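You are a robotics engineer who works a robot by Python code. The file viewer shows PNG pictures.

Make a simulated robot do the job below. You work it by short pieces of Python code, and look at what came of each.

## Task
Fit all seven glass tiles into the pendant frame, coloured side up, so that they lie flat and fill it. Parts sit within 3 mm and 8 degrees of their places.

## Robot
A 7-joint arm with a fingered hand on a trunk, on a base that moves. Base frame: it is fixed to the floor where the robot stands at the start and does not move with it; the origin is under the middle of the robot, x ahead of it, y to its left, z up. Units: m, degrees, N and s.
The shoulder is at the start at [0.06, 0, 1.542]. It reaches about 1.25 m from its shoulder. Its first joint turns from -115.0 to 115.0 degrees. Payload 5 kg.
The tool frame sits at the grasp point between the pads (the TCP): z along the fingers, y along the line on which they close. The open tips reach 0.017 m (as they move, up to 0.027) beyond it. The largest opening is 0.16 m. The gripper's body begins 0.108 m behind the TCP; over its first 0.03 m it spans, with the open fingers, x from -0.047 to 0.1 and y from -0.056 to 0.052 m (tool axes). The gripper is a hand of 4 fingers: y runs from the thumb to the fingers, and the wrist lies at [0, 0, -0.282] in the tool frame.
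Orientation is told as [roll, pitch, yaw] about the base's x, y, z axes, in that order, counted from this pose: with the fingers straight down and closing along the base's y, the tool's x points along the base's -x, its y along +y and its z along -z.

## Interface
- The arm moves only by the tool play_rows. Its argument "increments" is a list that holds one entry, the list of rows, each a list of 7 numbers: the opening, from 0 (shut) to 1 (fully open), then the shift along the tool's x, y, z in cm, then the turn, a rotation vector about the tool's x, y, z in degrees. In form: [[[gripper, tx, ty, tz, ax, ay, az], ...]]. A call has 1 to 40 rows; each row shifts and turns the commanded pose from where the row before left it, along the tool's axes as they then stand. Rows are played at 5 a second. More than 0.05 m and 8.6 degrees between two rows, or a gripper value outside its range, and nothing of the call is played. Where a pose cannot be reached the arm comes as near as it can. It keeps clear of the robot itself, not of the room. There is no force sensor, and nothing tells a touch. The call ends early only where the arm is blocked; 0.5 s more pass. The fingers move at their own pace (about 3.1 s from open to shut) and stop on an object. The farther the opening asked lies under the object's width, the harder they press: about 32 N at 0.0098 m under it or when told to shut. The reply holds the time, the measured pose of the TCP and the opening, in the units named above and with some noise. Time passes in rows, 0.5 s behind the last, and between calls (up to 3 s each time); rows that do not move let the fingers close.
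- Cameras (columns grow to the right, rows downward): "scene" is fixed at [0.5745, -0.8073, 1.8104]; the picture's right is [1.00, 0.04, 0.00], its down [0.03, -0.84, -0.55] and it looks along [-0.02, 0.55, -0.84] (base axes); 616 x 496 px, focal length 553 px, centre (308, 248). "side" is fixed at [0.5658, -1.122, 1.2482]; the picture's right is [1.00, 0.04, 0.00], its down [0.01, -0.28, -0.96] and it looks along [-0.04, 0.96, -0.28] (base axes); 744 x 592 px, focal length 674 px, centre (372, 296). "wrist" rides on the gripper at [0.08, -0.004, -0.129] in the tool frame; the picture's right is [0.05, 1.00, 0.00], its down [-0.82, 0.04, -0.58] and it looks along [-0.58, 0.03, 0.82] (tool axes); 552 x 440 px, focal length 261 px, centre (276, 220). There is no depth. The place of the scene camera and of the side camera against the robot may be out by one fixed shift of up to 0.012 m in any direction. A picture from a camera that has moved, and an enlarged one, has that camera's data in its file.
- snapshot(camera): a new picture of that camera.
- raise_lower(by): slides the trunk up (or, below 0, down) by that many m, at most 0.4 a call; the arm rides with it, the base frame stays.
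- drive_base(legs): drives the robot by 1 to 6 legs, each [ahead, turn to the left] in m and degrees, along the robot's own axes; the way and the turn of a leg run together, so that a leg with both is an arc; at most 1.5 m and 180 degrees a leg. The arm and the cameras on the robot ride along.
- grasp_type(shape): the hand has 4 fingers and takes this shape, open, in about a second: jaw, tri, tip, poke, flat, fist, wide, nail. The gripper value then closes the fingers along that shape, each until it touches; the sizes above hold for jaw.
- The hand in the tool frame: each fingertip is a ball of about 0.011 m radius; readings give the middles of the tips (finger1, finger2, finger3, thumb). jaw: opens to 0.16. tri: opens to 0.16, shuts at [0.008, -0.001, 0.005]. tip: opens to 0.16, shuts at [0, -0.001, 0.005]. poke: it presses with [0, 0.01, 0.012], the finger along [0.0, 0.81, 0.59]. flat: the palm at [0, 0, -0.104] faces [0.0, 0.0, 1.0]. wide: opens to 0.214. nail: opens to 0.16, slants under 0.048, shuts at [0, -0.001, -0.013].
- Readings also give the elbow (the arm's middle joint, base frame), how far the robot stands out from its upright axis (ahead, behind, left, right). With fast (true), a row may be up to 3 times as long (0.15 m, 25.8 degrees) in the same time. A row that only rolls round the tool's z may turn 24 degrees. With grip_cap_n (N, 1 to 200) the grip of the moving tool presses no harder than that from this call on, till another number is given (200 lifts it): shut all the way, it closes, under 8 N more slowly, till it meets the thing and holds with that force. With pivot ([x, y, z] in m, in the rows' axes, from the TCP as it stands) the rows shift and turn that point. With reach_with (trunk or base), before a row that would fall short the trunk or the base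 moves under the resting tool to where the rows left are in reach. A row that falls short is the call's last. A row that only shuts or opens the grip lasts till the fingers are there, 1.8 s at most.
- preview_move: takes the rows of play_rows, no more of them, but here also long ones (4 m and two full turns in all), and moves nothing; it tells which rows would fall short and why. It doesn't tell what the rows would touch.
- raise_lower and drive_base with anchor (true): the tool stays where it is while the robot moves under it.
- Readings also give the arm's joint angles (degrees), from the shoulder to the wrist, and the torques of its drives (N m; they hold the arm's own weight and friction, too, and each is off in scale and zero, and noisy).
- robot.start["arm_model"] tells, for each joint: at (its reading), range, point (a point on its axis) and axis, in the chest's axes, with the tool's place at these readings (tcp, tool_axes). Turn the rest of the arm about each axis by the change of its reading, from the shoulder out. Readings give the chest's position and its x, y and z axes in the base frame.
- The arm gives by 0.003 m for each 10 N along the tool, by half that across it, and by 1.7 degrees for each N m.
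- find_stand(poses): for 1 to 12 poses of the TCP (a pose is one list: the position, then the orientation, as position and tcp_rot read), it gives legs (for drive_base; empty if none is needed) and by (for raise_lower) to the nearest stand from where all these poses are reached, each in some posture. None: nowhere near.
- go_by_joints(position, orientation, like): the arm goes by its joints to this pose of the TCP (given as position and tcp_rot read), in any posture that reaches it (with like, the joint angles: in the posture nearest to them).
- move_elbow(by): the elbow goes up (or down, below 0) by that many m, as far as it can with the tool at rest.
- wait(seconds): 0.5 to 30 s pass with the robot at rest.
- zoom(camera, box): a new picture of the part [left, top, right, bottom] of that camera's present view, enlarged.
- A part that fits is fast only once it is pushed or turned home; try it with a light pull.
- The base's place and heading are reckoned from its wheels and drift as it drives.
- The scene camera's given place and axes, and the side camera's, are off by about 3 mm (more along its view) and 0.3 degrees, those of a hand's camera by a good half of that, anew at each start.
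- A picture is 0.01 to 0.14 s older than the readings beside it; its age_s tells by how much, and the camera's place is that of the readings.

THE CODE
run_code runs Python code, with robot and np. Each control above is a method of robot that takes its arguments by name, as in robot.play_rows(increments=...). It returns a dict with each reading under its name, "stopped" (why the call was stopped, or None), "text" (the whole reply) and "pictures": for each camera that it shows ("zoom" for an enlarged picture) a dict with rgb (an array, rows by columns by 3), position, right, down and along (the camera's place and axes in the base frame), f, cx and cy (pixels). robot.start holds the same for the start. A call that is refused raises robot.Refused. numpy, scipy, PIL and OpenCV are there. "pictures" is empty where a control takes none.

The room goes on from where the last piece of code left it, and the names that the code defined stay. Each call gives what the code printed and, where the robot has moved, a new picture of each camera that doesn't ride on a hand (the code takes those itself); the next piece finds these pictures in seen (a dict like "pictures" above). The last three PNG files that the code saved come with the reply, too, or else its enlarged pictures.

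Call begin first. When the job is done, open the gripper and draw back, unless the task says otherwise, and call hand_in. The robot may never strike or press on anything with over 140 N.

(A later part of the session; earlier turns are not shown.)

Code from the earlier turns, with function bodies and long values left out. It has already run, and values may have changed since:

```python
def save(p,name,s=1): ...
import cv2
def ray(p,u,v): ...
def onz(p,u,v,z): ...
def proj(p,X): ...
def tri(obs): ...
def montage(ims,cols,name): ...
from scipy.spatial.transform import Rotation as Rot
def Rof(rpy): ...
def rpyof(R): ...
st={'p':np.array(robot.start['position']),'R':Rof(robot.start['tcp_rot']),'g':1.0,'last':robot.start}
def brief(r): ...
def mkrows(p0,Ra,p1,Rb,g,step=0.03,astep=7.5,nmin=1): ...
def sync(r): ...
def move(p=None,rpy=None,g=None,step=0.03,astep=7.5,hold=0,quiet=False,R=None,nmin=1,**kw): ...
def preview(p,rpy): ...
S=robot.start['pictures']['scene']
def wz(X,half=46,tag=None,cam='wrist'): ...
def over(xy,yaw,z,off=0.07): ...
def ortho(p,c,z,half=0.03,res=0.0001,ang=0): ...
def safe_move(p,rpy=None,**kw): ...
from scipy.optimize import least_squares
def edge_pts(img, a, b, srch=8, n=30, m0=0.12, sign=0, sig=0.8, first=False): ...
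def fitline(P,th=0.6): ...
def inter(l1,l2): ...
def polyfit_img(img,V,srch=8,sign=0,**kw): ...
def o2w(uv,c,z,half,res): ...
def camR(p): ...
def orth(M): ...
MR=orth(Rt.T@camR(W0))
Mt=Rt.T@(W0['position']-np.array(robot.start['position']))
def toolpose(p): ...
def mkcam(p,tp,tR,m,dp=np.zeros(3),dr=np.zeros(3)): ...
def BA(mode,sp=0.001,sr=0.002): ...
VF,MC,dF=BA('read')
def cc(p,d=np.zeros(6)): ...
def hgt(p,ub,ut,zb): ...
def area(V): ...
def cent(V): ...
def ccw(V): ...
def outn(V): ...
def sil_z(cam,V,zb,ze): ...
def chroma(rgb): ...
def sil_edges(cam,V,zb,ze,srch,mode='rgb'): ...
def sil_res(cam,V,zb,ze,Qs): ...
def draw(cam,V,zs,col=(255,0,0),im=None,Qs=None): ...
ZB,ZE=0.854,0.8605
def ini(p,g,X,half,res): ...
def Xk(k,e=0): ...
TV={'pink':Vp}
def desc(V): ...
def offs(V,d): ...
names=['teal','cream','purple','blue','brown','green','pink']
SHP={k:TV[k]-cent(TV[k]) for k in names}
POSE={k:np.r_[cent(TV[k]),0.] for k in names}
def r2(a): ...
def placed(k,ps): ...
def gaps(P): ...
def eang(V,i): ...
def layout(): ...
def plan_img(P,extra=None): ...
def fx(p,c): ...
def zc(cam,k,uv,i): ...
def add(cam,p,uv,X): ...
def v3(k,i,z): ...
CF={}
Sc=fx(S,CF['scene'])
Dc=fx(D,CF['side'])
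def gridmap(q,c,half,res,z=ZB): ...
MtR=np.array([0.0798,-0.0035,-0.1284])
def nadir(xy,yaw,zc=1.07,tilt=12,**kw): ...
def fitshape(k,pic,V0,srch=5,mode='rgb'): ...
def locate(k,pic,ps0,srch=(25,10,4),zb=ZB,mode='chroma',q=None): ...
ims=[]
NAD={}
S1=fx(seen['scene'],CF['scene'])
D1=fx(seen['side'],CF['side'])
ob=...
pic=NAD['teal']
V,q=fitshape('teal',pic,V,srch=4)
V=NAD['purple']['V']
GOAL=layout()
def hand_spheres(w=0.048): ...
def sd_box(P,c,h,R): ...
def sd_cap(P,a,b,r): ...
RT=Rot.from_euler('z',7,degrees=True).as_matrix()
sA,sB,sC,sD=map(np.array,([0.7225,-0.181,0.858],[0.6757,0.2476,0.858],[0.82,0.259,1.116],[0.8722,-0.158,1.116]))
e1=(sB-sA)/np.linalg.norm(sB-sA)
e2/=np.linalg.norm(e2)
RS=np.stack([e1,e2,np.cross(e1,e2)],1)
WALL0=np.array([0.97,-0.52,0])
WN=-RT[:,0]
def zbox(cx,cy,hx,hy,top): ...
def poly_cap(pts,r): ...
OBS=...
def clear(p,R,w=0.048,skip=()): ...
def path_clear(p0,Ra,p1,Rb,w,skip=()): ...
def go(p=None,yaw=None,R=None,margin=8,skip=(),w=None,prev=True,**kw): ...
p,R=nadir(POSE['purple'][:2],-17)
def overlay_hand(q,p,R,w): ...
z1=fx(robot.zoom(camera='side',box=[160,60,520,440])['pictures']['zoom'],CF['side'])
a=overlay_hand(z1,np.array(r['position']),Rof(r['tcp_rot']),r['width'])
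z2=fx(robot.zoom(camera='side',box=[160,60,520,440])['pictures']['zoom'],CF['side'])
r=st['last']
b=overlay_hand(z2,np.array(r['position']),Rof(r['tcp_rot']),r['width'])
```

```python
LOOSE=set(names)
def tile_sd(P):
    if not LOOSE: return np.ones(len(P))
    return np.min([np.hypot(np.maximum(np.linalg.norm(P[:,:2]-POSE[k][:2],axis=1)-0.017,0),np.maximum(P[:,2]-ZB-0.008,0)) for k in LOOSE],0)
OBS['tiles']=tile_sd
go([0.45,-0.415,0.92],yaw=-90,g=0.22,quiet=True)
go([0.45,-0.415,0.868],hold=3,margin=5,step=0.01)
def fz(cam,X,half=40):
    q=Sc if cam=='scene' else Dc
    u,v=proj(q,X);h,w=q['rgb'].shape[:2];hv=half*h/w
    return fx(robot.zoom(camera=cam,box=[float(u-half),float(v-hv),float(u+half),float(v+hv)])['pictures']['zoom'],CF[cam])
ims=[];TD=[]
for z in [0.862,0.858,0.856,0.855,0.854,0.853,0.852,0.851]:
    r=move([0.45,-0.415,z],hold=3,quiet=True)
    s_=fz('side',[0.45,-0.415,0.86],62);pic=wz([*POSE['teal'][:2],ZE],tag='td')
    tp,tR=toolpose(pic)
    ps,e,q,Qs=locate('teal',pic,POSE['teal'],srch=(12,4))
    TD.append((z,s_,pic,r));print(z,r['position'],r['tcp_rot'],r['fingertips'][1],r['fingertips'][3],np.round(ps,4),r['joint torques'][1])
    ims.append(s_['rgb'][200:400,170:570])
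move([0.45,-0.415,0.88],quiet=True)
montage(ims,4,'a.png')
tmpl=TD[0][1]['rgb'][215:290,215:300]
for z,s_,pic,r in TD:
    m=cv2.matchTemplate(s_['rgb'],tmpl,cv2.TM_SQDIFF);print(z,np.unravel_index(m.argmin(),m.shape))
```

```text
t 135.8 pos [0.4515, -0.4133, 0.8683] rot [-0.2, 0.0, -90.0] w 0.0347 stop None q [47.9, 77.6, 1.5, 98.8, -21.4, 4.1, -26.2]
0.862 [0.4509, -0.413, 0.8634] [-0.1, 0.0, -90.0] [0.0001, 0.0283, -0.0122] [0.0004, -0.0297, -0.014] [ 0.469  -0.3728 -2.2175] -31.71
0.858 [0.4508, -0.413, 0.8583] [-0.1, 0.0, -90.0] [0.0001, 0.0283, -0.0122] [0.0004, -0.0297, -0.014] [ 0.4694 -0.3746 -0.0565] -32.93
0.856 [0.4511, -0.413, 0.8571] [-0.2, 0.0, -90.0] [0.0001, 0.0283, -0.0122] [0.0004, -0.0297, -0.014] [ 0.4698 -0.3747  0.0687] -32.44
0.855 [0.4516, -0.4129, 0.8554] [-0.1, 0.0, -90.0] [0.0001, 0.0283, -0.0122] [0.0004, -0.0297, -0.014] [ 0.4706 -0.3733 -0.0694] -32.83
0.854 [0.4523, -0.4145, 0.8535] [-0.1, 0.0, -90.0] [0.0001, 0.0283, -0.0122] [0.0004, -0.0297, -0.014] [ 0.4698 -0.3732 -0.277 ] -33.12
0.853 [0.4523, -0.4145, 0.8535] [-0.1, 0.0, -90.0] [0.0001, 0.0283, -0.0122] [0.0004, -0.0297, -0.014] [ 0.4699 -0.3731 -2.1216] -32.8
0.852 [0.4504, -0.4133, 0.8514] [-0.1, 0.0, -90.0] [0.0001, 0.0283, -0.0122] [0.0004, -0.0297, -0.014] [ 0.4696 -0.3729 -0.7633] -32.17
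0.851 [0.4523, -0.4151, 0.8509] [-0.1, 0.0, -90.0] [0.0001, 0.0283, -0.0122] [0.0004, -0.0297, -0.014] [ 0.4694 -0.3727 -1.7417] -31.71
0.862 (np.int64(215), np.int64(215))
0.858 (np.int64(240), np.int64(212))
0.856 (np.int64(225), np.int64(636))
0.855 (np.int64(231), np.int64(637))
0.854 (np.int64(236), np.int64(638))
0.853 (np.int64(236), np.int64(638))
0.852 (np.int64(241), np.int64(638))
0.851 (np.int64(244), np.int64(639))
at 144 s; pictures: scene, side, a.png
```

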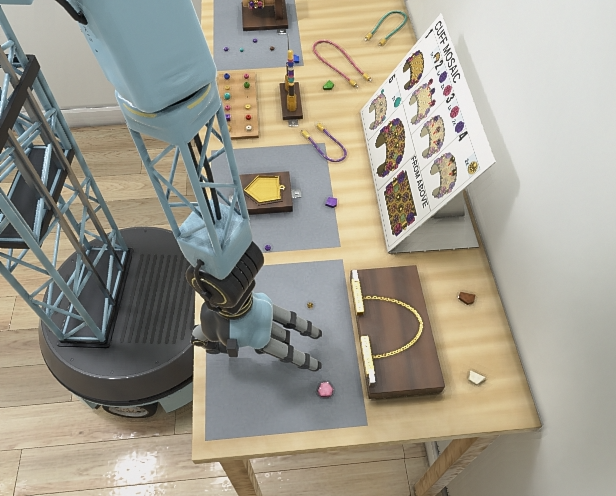

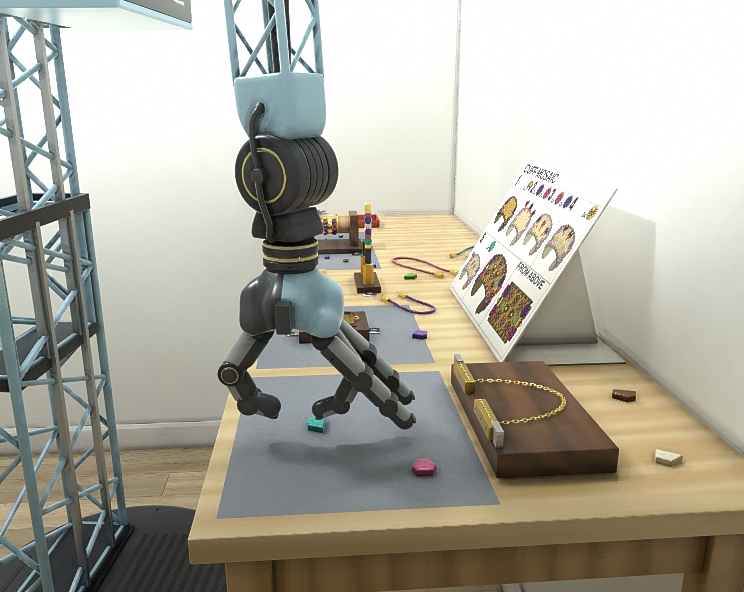

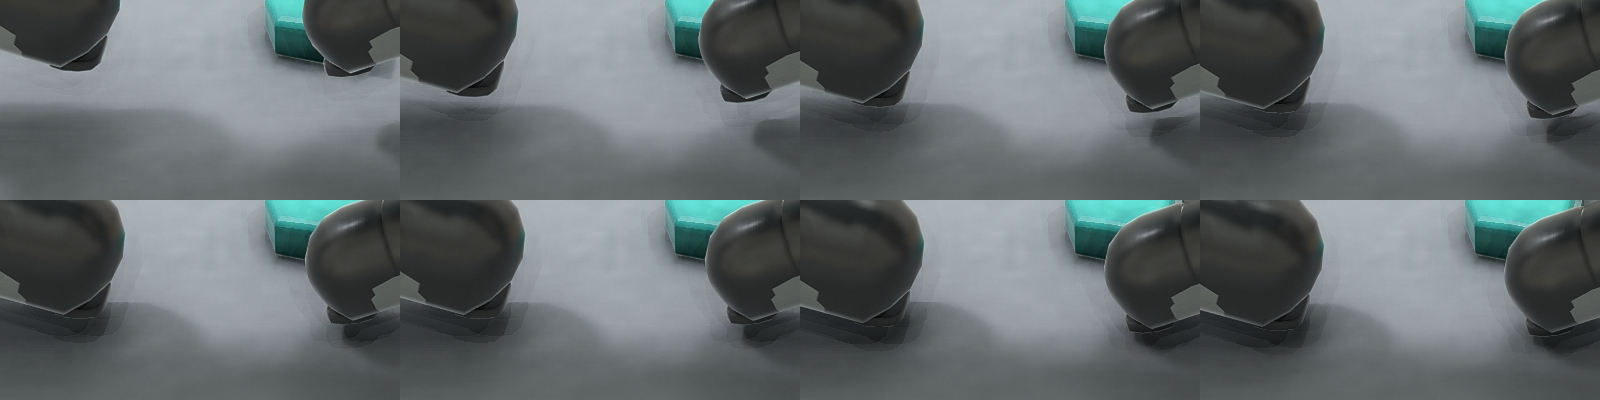

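```python
move([0.45,-0.415,0.858],quiet=True,step=0.01)
ims=[];TD2=[]
for z in [0.853,0.851,0.850,0.849,0.848,0.847,0.846,0.845]:
    r=move([0.45,-0.415,z],hold=4,quiet=True)
    s_=fz('side',[0.45,-0.415,0.86],62);pic=wz([*POSE['teal'][:2],ZE],tag='td')
    TD2.append((z,s_,pic,r));print(z,r['position'],r['tcp_rot'],r['fingertips'],r['joint torques'][1])
    ims.append(s_['rgb'][200:400,170:570])
    if len(TD2)>3 and abs(r['position'][2]-z)>0.004: break
move([0.45,-0.415,0.88],quiet=True)
montage(ims,4,'a.png')
def track(ims,box):
    t=ims[0][box[1]:box[3],box[0]:box[2]];o=[]
    for im in ims:
        sub=im[max(box[1]-70,0):box[3]+70,max(box[0]-30,0):box[2]+30]
        m=cv2.matchTemplate(sub,t,cv2.TM_CCOEFF_NORMED);i,j=np.unravel_index(m.argmax(),m.shape)
        f=lambda a,b,c:0.5*(a-c)/(a-2*b+c)
        o.append((round(float(j+f(*m[i,j-1:j+2])-min(30,box[0])),1),round(float(i+f(*m[i-1:i+2,j])-min(70,box[1])),1)))
    return o
A=[t[1]['rgb'] for t in TD2+TD[2:]]
print([t[0] for t in TD2+TD[2:]]);print(track(A,(220,200,310,290)));print(track(A,(485,230,560,300)))
save(TD2[-1][1],'b.png',2);save(TD2[0][2],'c.png',1)
```

```text
0.853 [0.4518, -0.415, 0.8546] [-0.1, 0.0, -90.0] [[0.0289, 0.1248, -0.0147], [0.0001, 0.0283, -0.0122], [-0.0298, 0.1252, -0.0147], [0.0004, -0.0297, -0.014]] -32.87
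0.851 [0.4515, -0.4141, 0.8522] [-0.1, 0.0, -90.0] [[0.0289, 0.1248, -0.0147], [0.0001, 0.0283, -0.0122], [-0.0298, 0.1252, -0.0147], [0.0004, -0.0297, -0.014]] -32.54
0.85 [0.4509, -0.4144, 0.8513] [-0.1, 0.0, -90.0] [[0.0289, 0.1248, -0.0147], [0.0001, 0.0283, -0.0122], [-0.0298, 0.1252, -0.0147], [0.0004, -0.0297, -0.014]] -32.08
0.849 [0.4506, -0.4146, 0.8499] [-0.1, 0.0, -90.0] [[0.0289, 0.1248, -0.0147], [0.0001, 0.0283, -0.0122], [-0.0298, 0.1252, -0.0147], [0.0004, -0.0297, -0.014]] -32.72
0.848 [0.4508, -0.4152, 0.8491] [-0.1, 0.0, -90.0] [[0.0289, 0.1248, -0.0147], [0.0001, 0.0283, -0.0122], [-0.0298, 0.1252, -0.0147], [0.0004, -0.0297, -0.014]] -31.89
0.847 [0.4509, -0.4148, 0.8488] [-0.1, 0.0, -90.1] [[0.0289, 0.1248, -0.0147], [0.0001, 0.0283, -0.0122], [-0.0298, 0.1252, -0.0147], [0.0004, -0.0297, -0.014]] -30.86
0.846 [0.4518, -0.415, 0.8481] [-0.1, 0.0, -90.0] [[0.0289, 0.1248, -0.0147], [0.0003, 0.0262, -0.0121], [-0.0298, 0.1252, -0.0147], [0.0004, -0.0297, -0.014]] -30.17
0.845 [0.4515, -0.4143, 0.8487] [0.0, -0.1, -90.0] [[0.0289, 0.1248, -0.0147], [-0.0005, 0.0277, -0.012], [-0.0298, 0.1252, -0.0147], [0.0004, -0.0297, -0.014]] -29.02
[0.853, 0.851, 0.85, 0.849, 0.848, 0.847, 0.846, 0.845, 0.856, 0.855, 0.854, 0.853, 0.852, 0.851]
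[(0.0, -0.0), (1.2, 13.0), (1.8, 18.0), (0.9, 26.3), (2.1, 29.5), (3.0, 29.8), (4.4, 30.8), (3.4, 31.2), (-0.4, -6.3), (0.3, 0.2), (0.8, 5.2), (0.9, 5.5), (-0.3, 13.5), (-0.7, 17.7)]
[(-0.0, 0.0), (1.1, 13.0), (1.3, 18.8), (0.3, 27.2), (0.1, 28.7), (0.1, 28.0), (0.1, 28.7), (-0.0, 28.2), (-0.4, -6.0), (0.2, -0.0), (0.4, 5.6), (0.6, 5.7), (-0.6, 14.0), (-0.6, 17.8)]
at 154 s; pictures: scene, side, a.png, b.png, c.png
```

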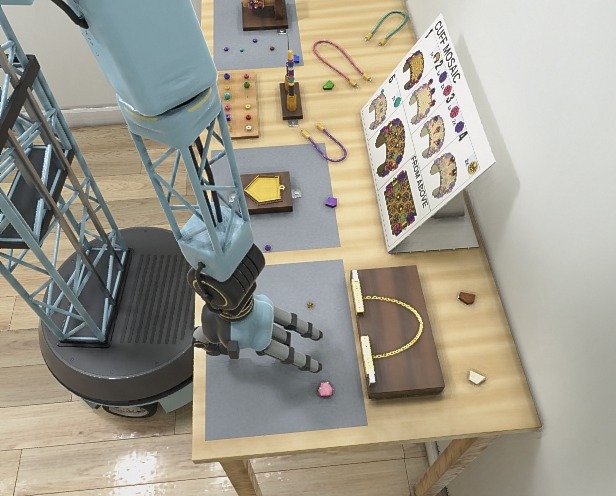

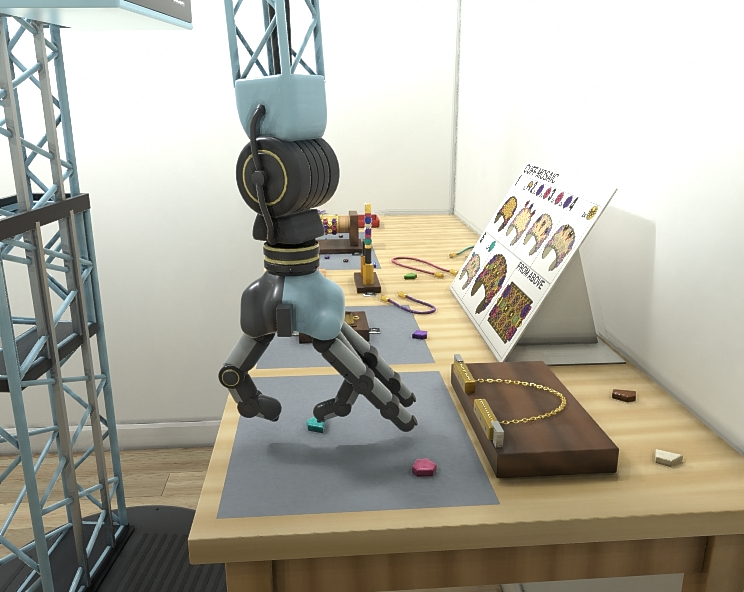

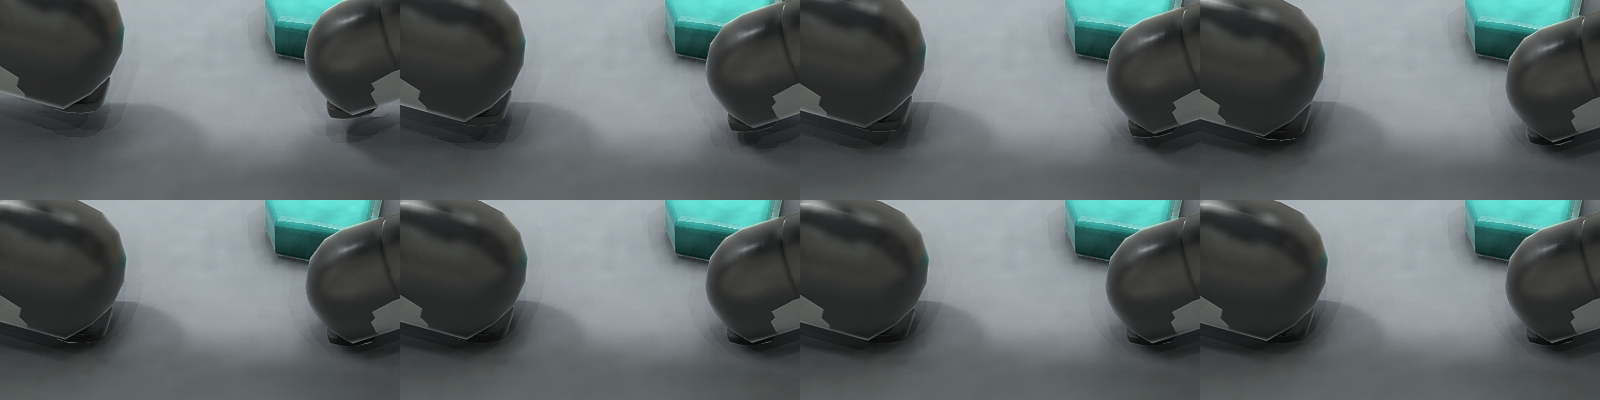

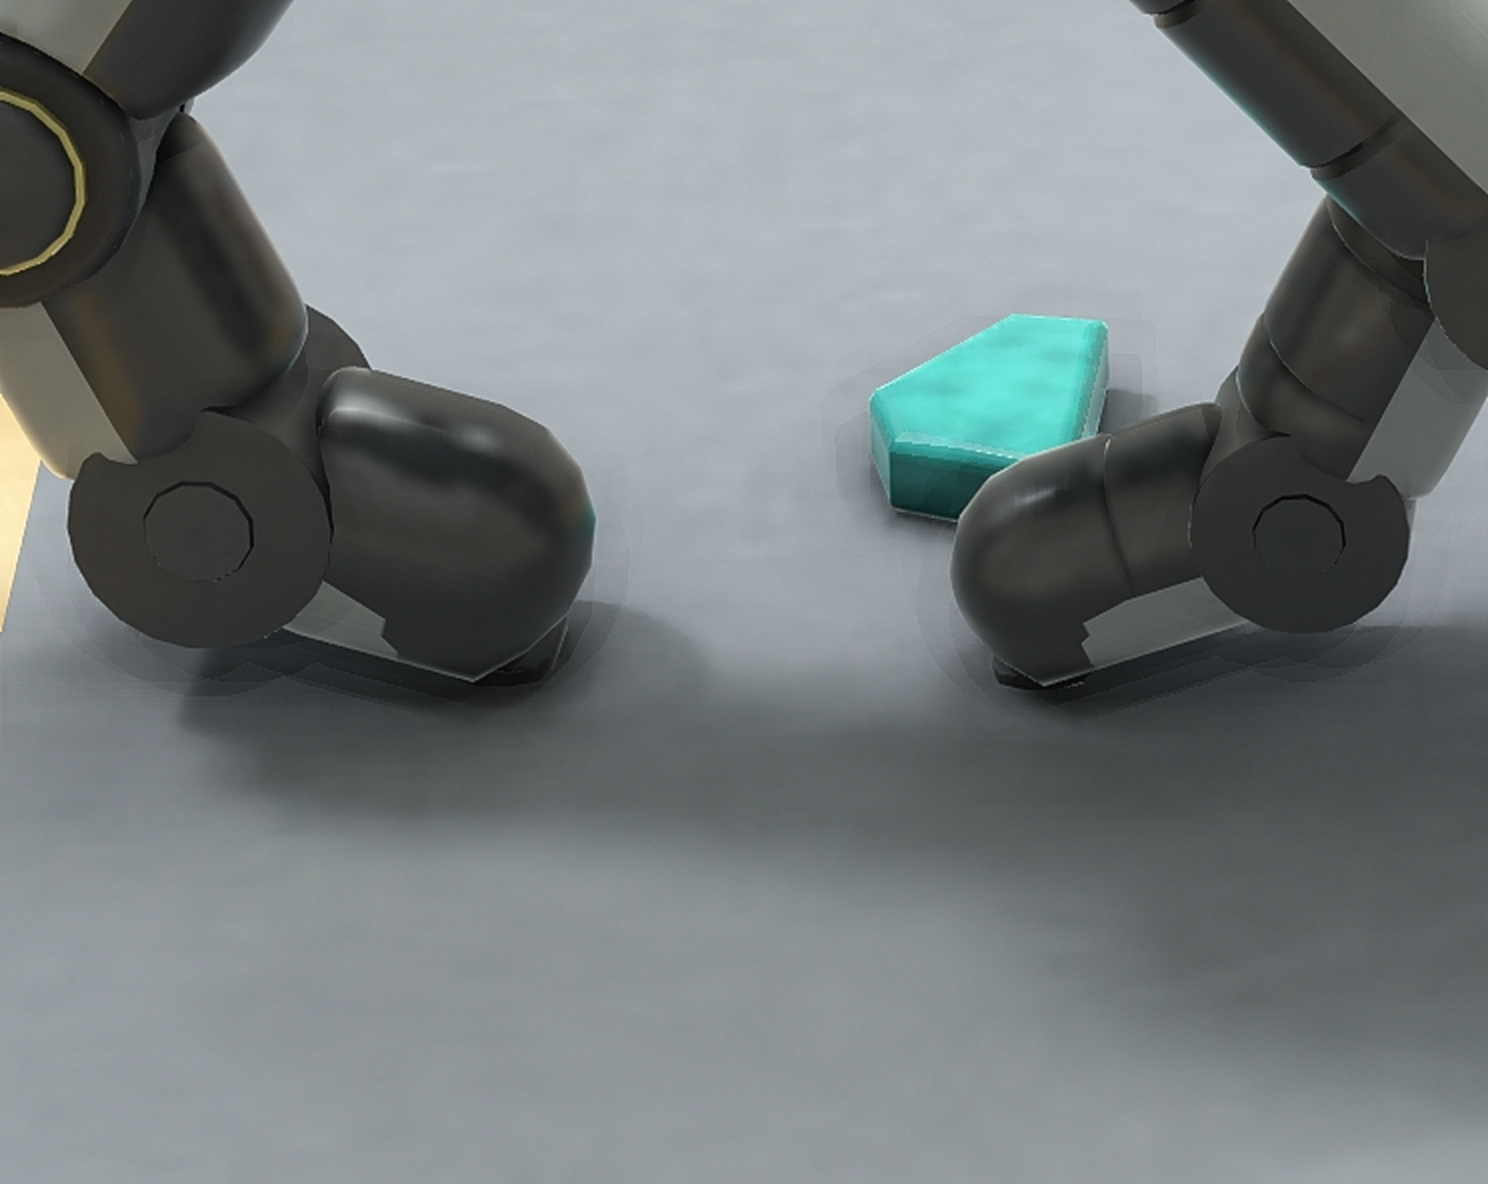

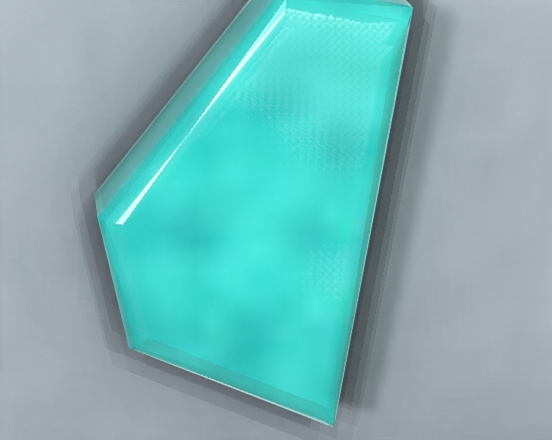

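```python
ZC=0.8493
def grasp_body(k,ef,et,shift=0.0,through=None):
    # ef: edge for finger (+y), et: edge for thumb. returns body-frame mid point, axis, width, contact params
    V=SHP[k];n=outn(V);ax=n[ef]-n[et];ax/=np.linalg.norm(ax);lat=np.array([-ax[1],ax[0]])
    def rng(e): a=V[e]@lat;b=V[(e+1)%len(V)]@lat;return min(a,b),max(a,b)
    lo=max(rng(ef)[0],rng(et)[0]);hi=min(rng(ef)[1],rng(et)[1])
    s=(lo+hi)/2+shift if through is None else through
    pts=[lat*s+ax*((n[e]@V[e]-s*(n[e]@lat))/(n[e]@ax)) for e in(ef,et)]
    return dict(k=k,mid=(pts[0]+pts[1])/2,ax=ax,w=np.linalg.norm(pts[0]-pts[1]),lo=lo,hi=hi,s=s)
def grasp_pose(G,ps,near=0):
    m=r2(ps[2])@G['mid']+ps[:2];a=r2(ps[2])@G['ax'];yaw=np.degrees(np.arctan2(a[1],a[0]))-90
    return m,(yaw-near+180)%360-180+near
for k,e in {'teal':(4,2),'purple':(1,4),'cream':(3,1),'green':(3,0),'blue':(3,1),'brown':(0,3),'pink':(1,4)}.items():
    G=grasp_body(k,*e);print(k,'w',round(G['w']*1000,1),'range',np.round(np.array([G['lo'],G['hi']])*1000,1),grasp_pose(G,POSE[k]),grasp_pose(G,GOAL[k]))
G=grasp_body('teal',4,2);m,yaw=grasp_pose(G,POSE['teal'])
go([*st['p'][:2],0.90],quiet=True,g=0.25)
go([*m,0.90],yaw=yaw,quiet=True)
go([*m,0.872],hold=4,skip=('tiles',),step=0.01)
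pic=wz([*m,ZE],half=62,tag='hover')
ps,e,q,Qs=locate('teal',pic,POSE['teal'],srch=(15,6,3));print(ps,e,POSE['teal'])
save(draw(q,placed('teal',ps),[ZB,ZE],Qs=Qs),'a.png',2)
```

```text
teal w 31.9 range [-5.   4.8] (array([ 0.47064111, -0.37232339]), np.float64(-12.843956566672517)) (array([ 0.47366539, -0.05308147]), np.float64(-89.10950944225988))
purple w 22.2 range [-10.5   6.4] (array([ 0.60445995, -0.04843171]), np.float64(162.85648043779685)) (array([ 0.47282007, -0.00930285]), np.float64(92.57138434149738))
cream w 18.6 range [-6.2  9.6] (array([ 0.86420093, -0.43956844]), np.float64(-29.886007281214404)) (array([ 0.47755098, -0.03161051]), np.float64(-86.72198051708486))
green w 20.8 range [-6.9  9.9] (array([0.59495474, 0.33346149]), np.float64(-117.55429484911254)) (array([ 0.4451201 , -0.04973778]), np.float64(-38.207351825929265))
blue w 21.6 range [-10.8   5.6] (array([0.50097727, 0.4334352 ]), np.float64(-74.85332490917052)) (array([ 0.45159651, -0.01098972]), np.float64(11.502890132534446))
brown w 29.2 range [-7.5  5.5] (array([ 0.87097388, -0.27741705]), np.float64(70.8388453904669)) (array([ 0.43111903, -0.03119595]), np.float64(138.6207464685475))
pink w 23.1 range [-5.5  6.9] (array([ 0.59766849, -0.47196486]), np.float64(69.67055909946674)) (array([ 0.45682129, -0.03127849]), np.float64(-92.45124478694481))
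t 159.1 pos [0.4721, -0.3702, 0.872] rot [0.0, 0.1, -13.1] w 0.0381 stop None q [44.6, 77.0, 2.9, 101.1, -56.8, 3.6, -64.1]
[ 0.47024841 -0.3731724   0.12664286] 0.4557456453100009 [ 0.47014506 -0.37411283  0.        ]
at 159 s; pictures: scene, side, a.png
```

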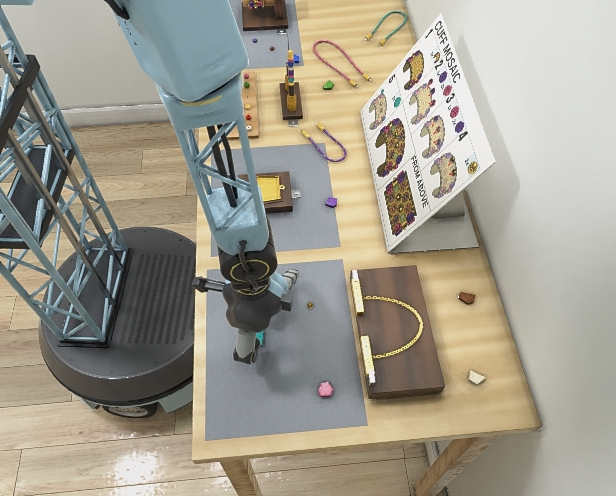

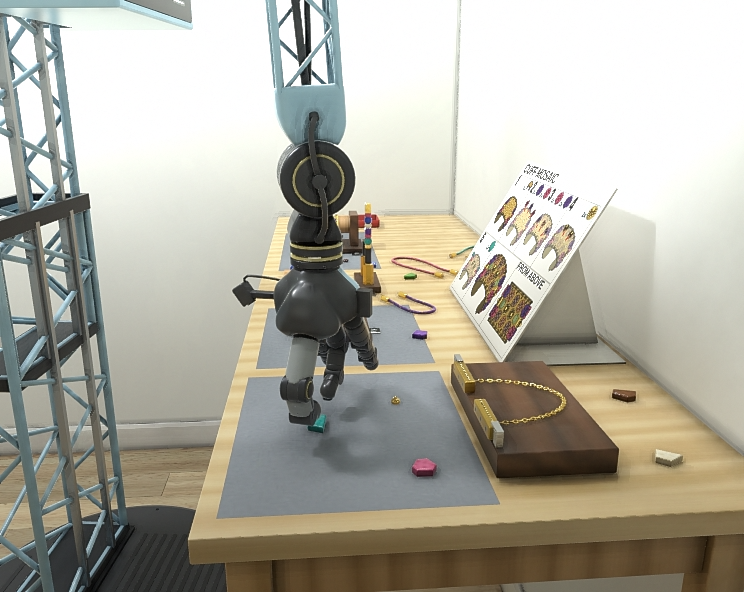

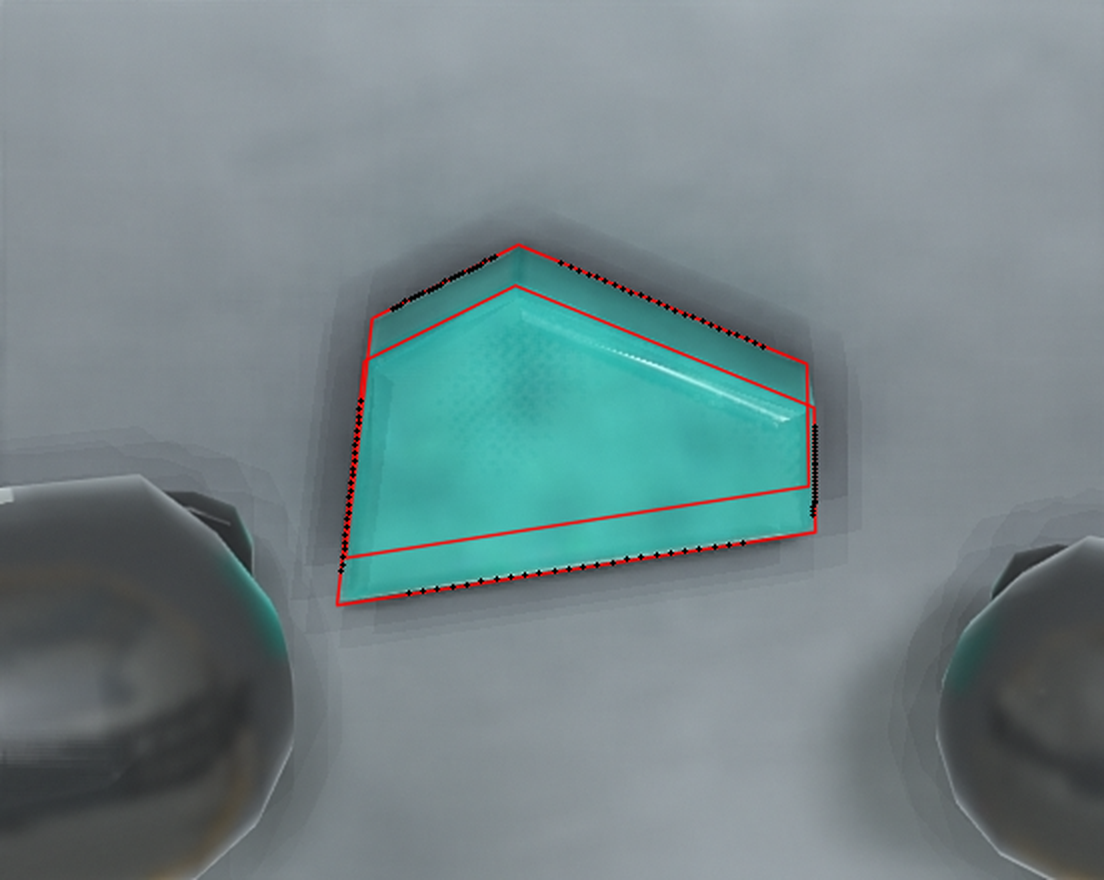

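```python
def tcp_of(pic):
    R=orth(camR(pic))@MR.T;return pic['position']-R@MtR,R
def yaw_of(R): return np.degrees(np.arctan2(R[1,1],R[0,1]))-90
def wrap(a): return (a+180)%360-180
def rotz(a): return Rot.from_euler('z',a,degrees=True).as_matrix()
def align_step(G,z,ps0,g=None,name='a.png',srch=(10,5,3),half=62,gain=1.0):
    k=G['k'];pic=wz([*ps0[:2],ZE],half=half,tag='hover')
    ps,e,q,Qs=locate(k,pic,ps0,srch=srch);tp,tR=tcp_of(pic)
    m,yaw=grasp_pose(G,ps,yaw_of(tR));d=np.r_[m-tp[:2],z-tp[2]];dy=wrap(yaw-yaw_of(tR))
    print('tile',np.round(ps,4),'fit',round(e,2),'tcp',np.round(tp,4),'err mm',np.round(d*1000,1),'dyaw',round(dy,1))
    save(draw(q,placed(k,ps),[ZB,ZE],Qs=Qs),name,2)
    return ps,d,dy
ps,d,dy=align_step(G,ZC+0.008,ps)
move(st['p']+d,R=rotz(dy)@st['R'],step=0.005,hold=3,g=0.26)
ps,d,dy=align_step(G,ZC+0.004,ps)
move(st['p']+d*[0.5,0.5,1],step=0.002,hold=3)
ps,d,dy=align_step(G,ZC+0.004,ps)
save(fz('side',[*ps[:2],0.86],50),'b.png',1.5)
```

```text
tile [ 0.4703 -0.3732  0.0472] fit 0.47 tcp [ 0.4732 -0.3704  0.8728] err mm [ -2.5  -1.  -15.5] dyaw 0.2
t 160.6 pos [0.4676, -0.3722, 0.8574] rot [0.0, 0.1, -13.1] w 0.0401 stop None q [44.2, 78.7, 2.1, 99.9, -56.8, 2.7, -64.0]
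tile [ 0.4695 -0.3722  0.0132] fit 0.43 tcp [ 0.4687 -0.3702  0.8577] err mm [ 1.3 -0.2 -4.4] dyaw 0.2
t 161.9 pos [0.4696, -0.3721, 0.8527] rot [0.0, 0.2, -12.4] w 0.0401 stop None q [44.4, 79.2, 2.3, 99.3, -57.1, 2.9, -64.3]
tile [ 0.4686 -0.3724  0.2905] fit 1.02 tcp [ 0.4686 -0.3713  0.8528] err mm [0.5 0.7 0.5] dyaw -0.1
at 162 s; pictures: scene, side, a.png, b.png
```

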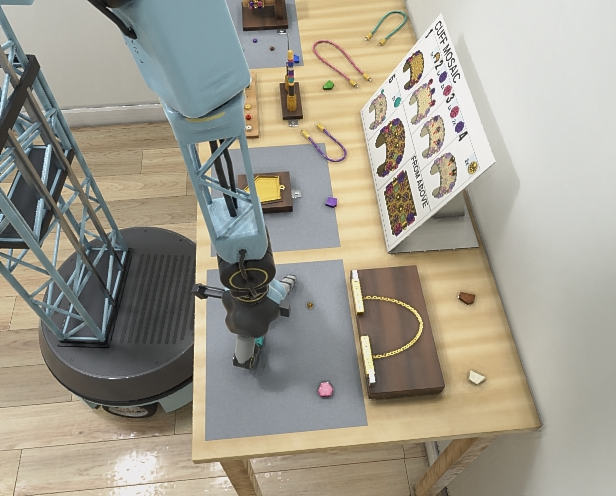

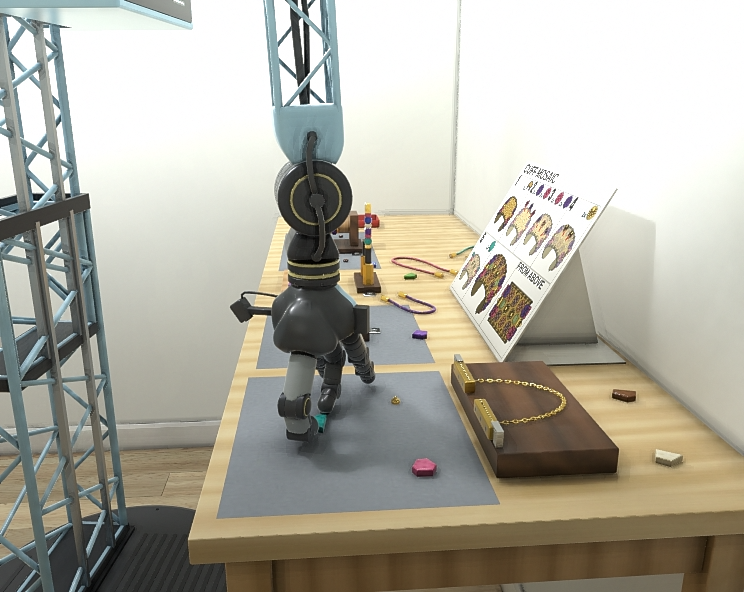

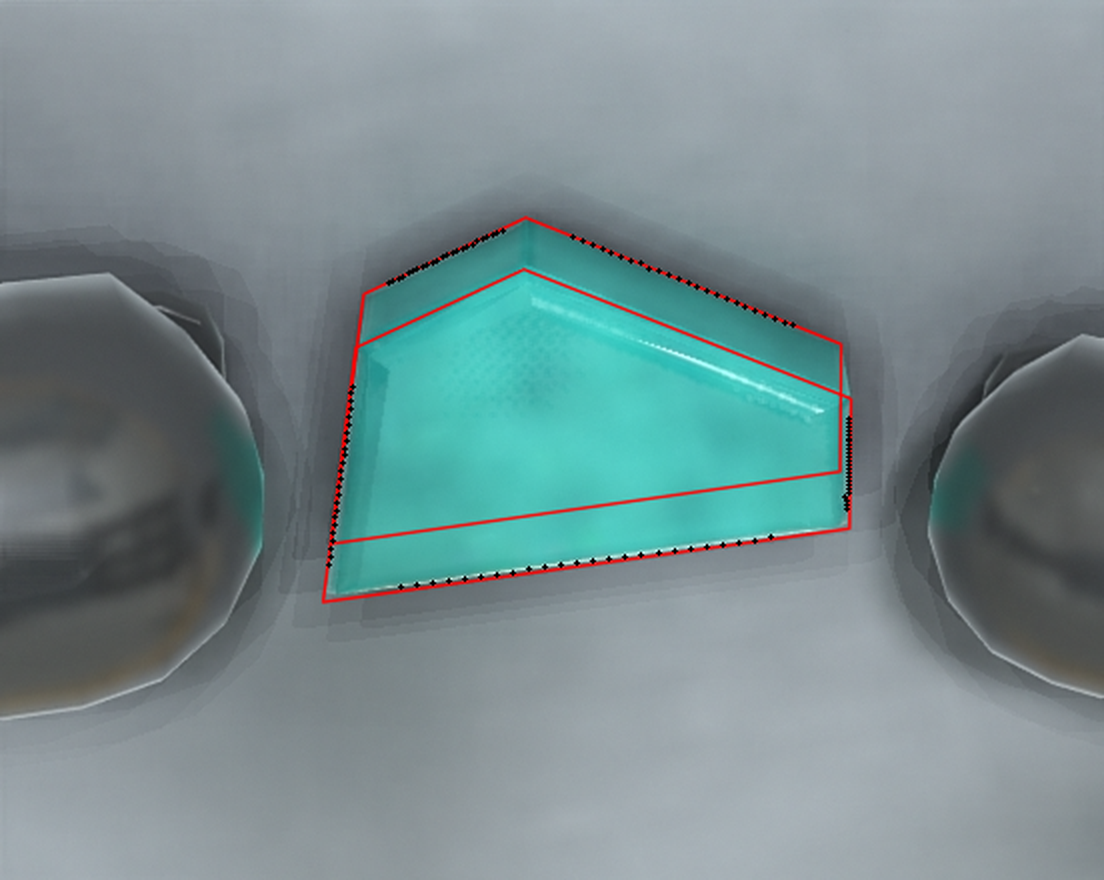

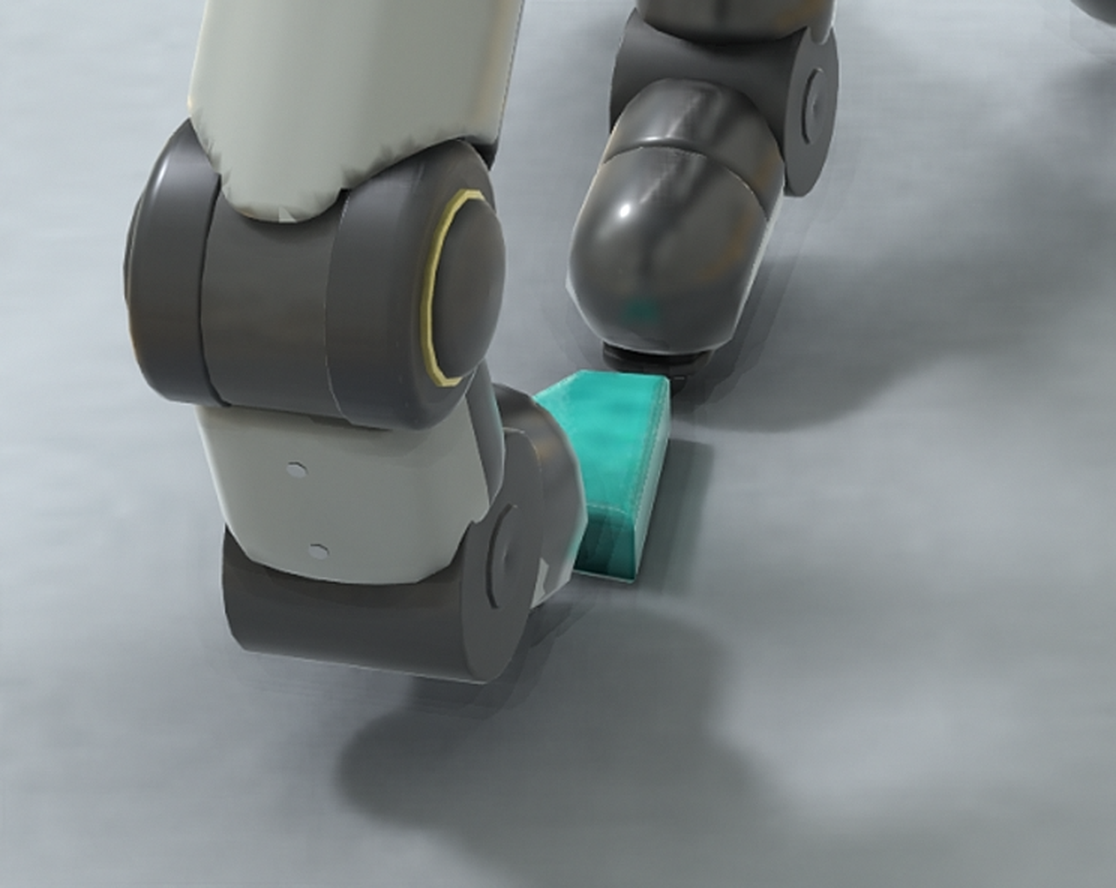

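```python
r=move(g=0.08,hold=8,grip_cap_n=5);print(r['fingertips'])
a=wz([*ps[:2],ZE],half=62,tag='closed')
r=move(st['p']+[0,0,0.016],step=0.004,hold=3);print(r['fingertips'])
b=wz([*ps[:2],ZE+0.016],half=62,tag='lifted')
montage([a['rgb'],b['rgb']],2,'a.png')
save(fz('side',[*ps[:2],0.87],50),'b.png',1.5)
```

```text
t 164.3 pos [0.4699, -0.3704, 0.8551] rot [1.2, 0.2, -12.3] w 0.0246 stop None q [47.0, 79.1, 4.8, 99.3, -57.9, 4.4, -65.8]
[[0.0298, 0.1054, -0.001], [-0.0002, 0.0234, -0.012], [-0.0298, 0.106, -0.0005], [-0.0003, -0.026, -0.0136]]
t 165.8 pos [0.4695, -0.3724, 0.868] rot [0.0, 0.1, -12.5] w 0.0246 stop None q [44.9, 77.5, 2.9, 100.7, -57.2, 3.5, -64.6]
[[0.0297, 0.0998, 0.0026], [-0.0002, 0.0234, -0.012], [-0.0305, 0.101, 0.0012], [-0.0003, -0.026, -0.0136]]
at 166 s; pictures: scene, side, a.png, b.png
```

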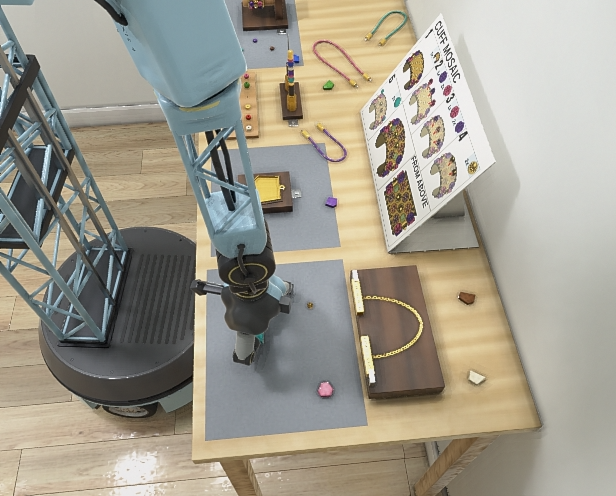

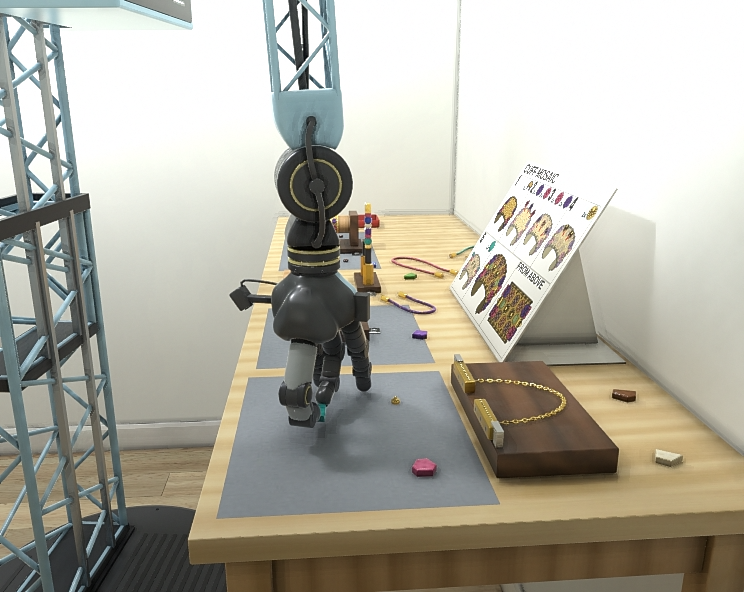

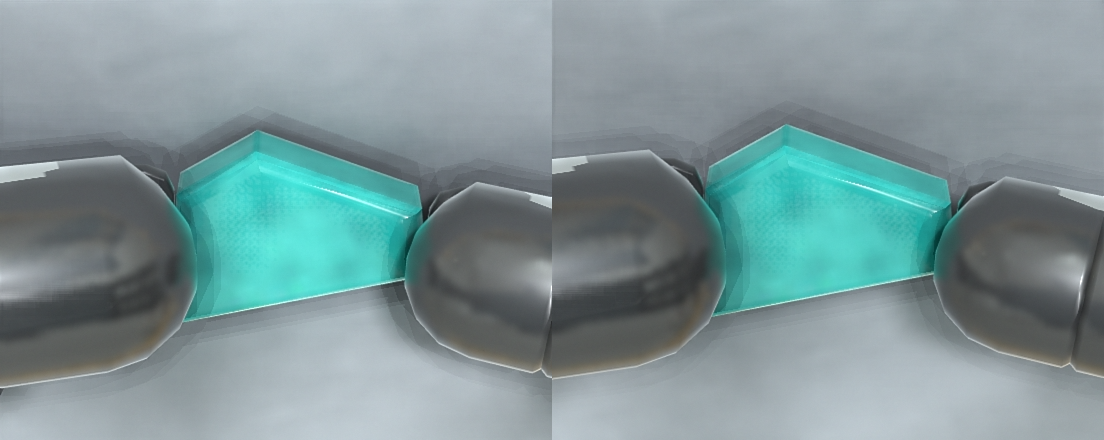

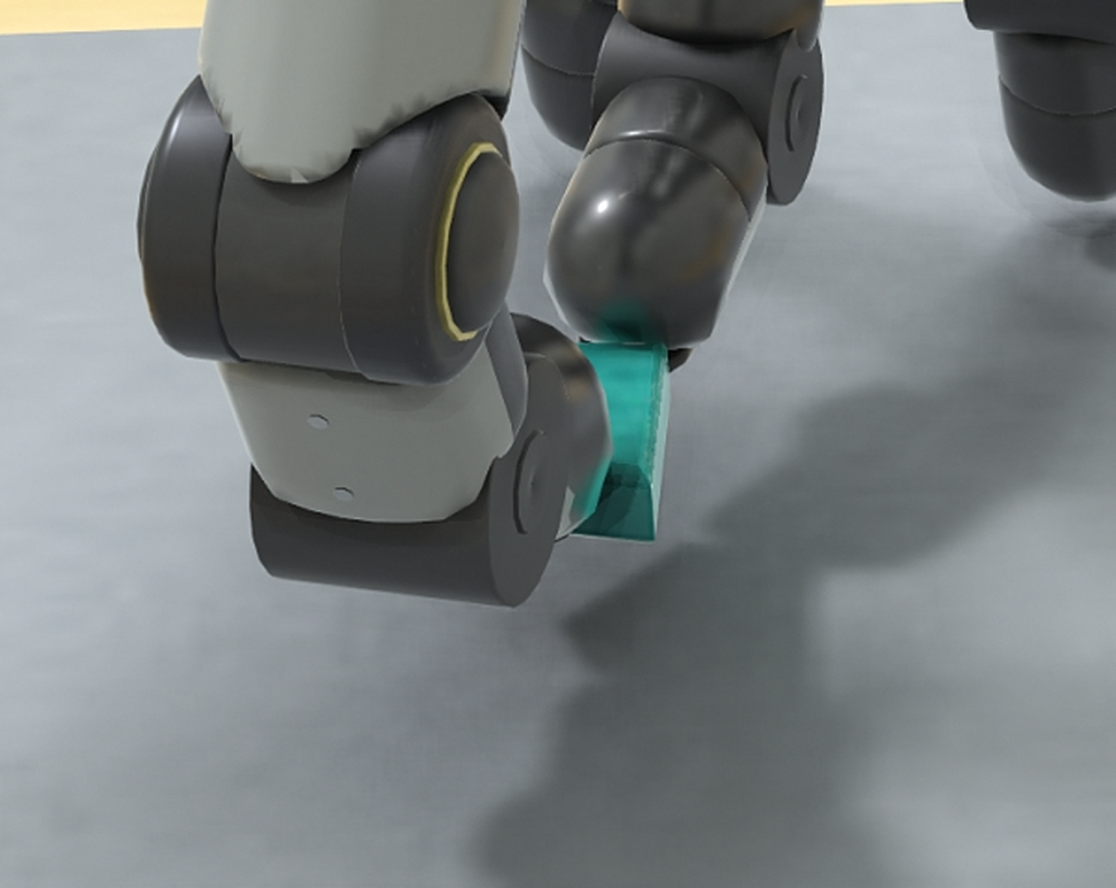

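```python
ims=[]
for cap,g in [(3,0.08),(2,0.08),(5,0.14),(3,0.14)]:
    r=move(g=g,hold=6,grip_cap_n=cap,quiet=True);print(cap,g,r['width'],r['fingertips'])
    ims.append(wz([*ps[:2],ZE+0.016],half=62,tag='lifted')['rgb'])
montage(ims,2,'a.png')
```

```text
3 0.08 0.0242 [[0.0301, 0.1089, -0.0024], [0.0006, 0.0233, -0.0114], [-0.0296, 0.1085, -0.0033], [-0.0003, -0.026, -0.0136]]
2 0.08 0.0245 [[0.0301, 0.1145, -0.0071], [0.0006, 0.0233, -0.0114], [-0.0297, 0.1135, -0.0067], [-0.0003, -0.026, -0.0136]]
5 0.14 0.0244 [[0.0305, 0.1025, 0.0004], [0.0006, 0.0233, -0.0114], [-0.0305, 0.1021, 0.0009], [-0.0003, -0.026, -0.0136]]
3 0.14 0.0245 [[0.0294, 0.1092, -0.0034], [0.0002, 0.0217, -0.0107], [-0.0292, 0.1081, -0.0031], [-0.0003, -0.026, -0.0136]]
at 172 s; pictures: scene, side, a.png
```

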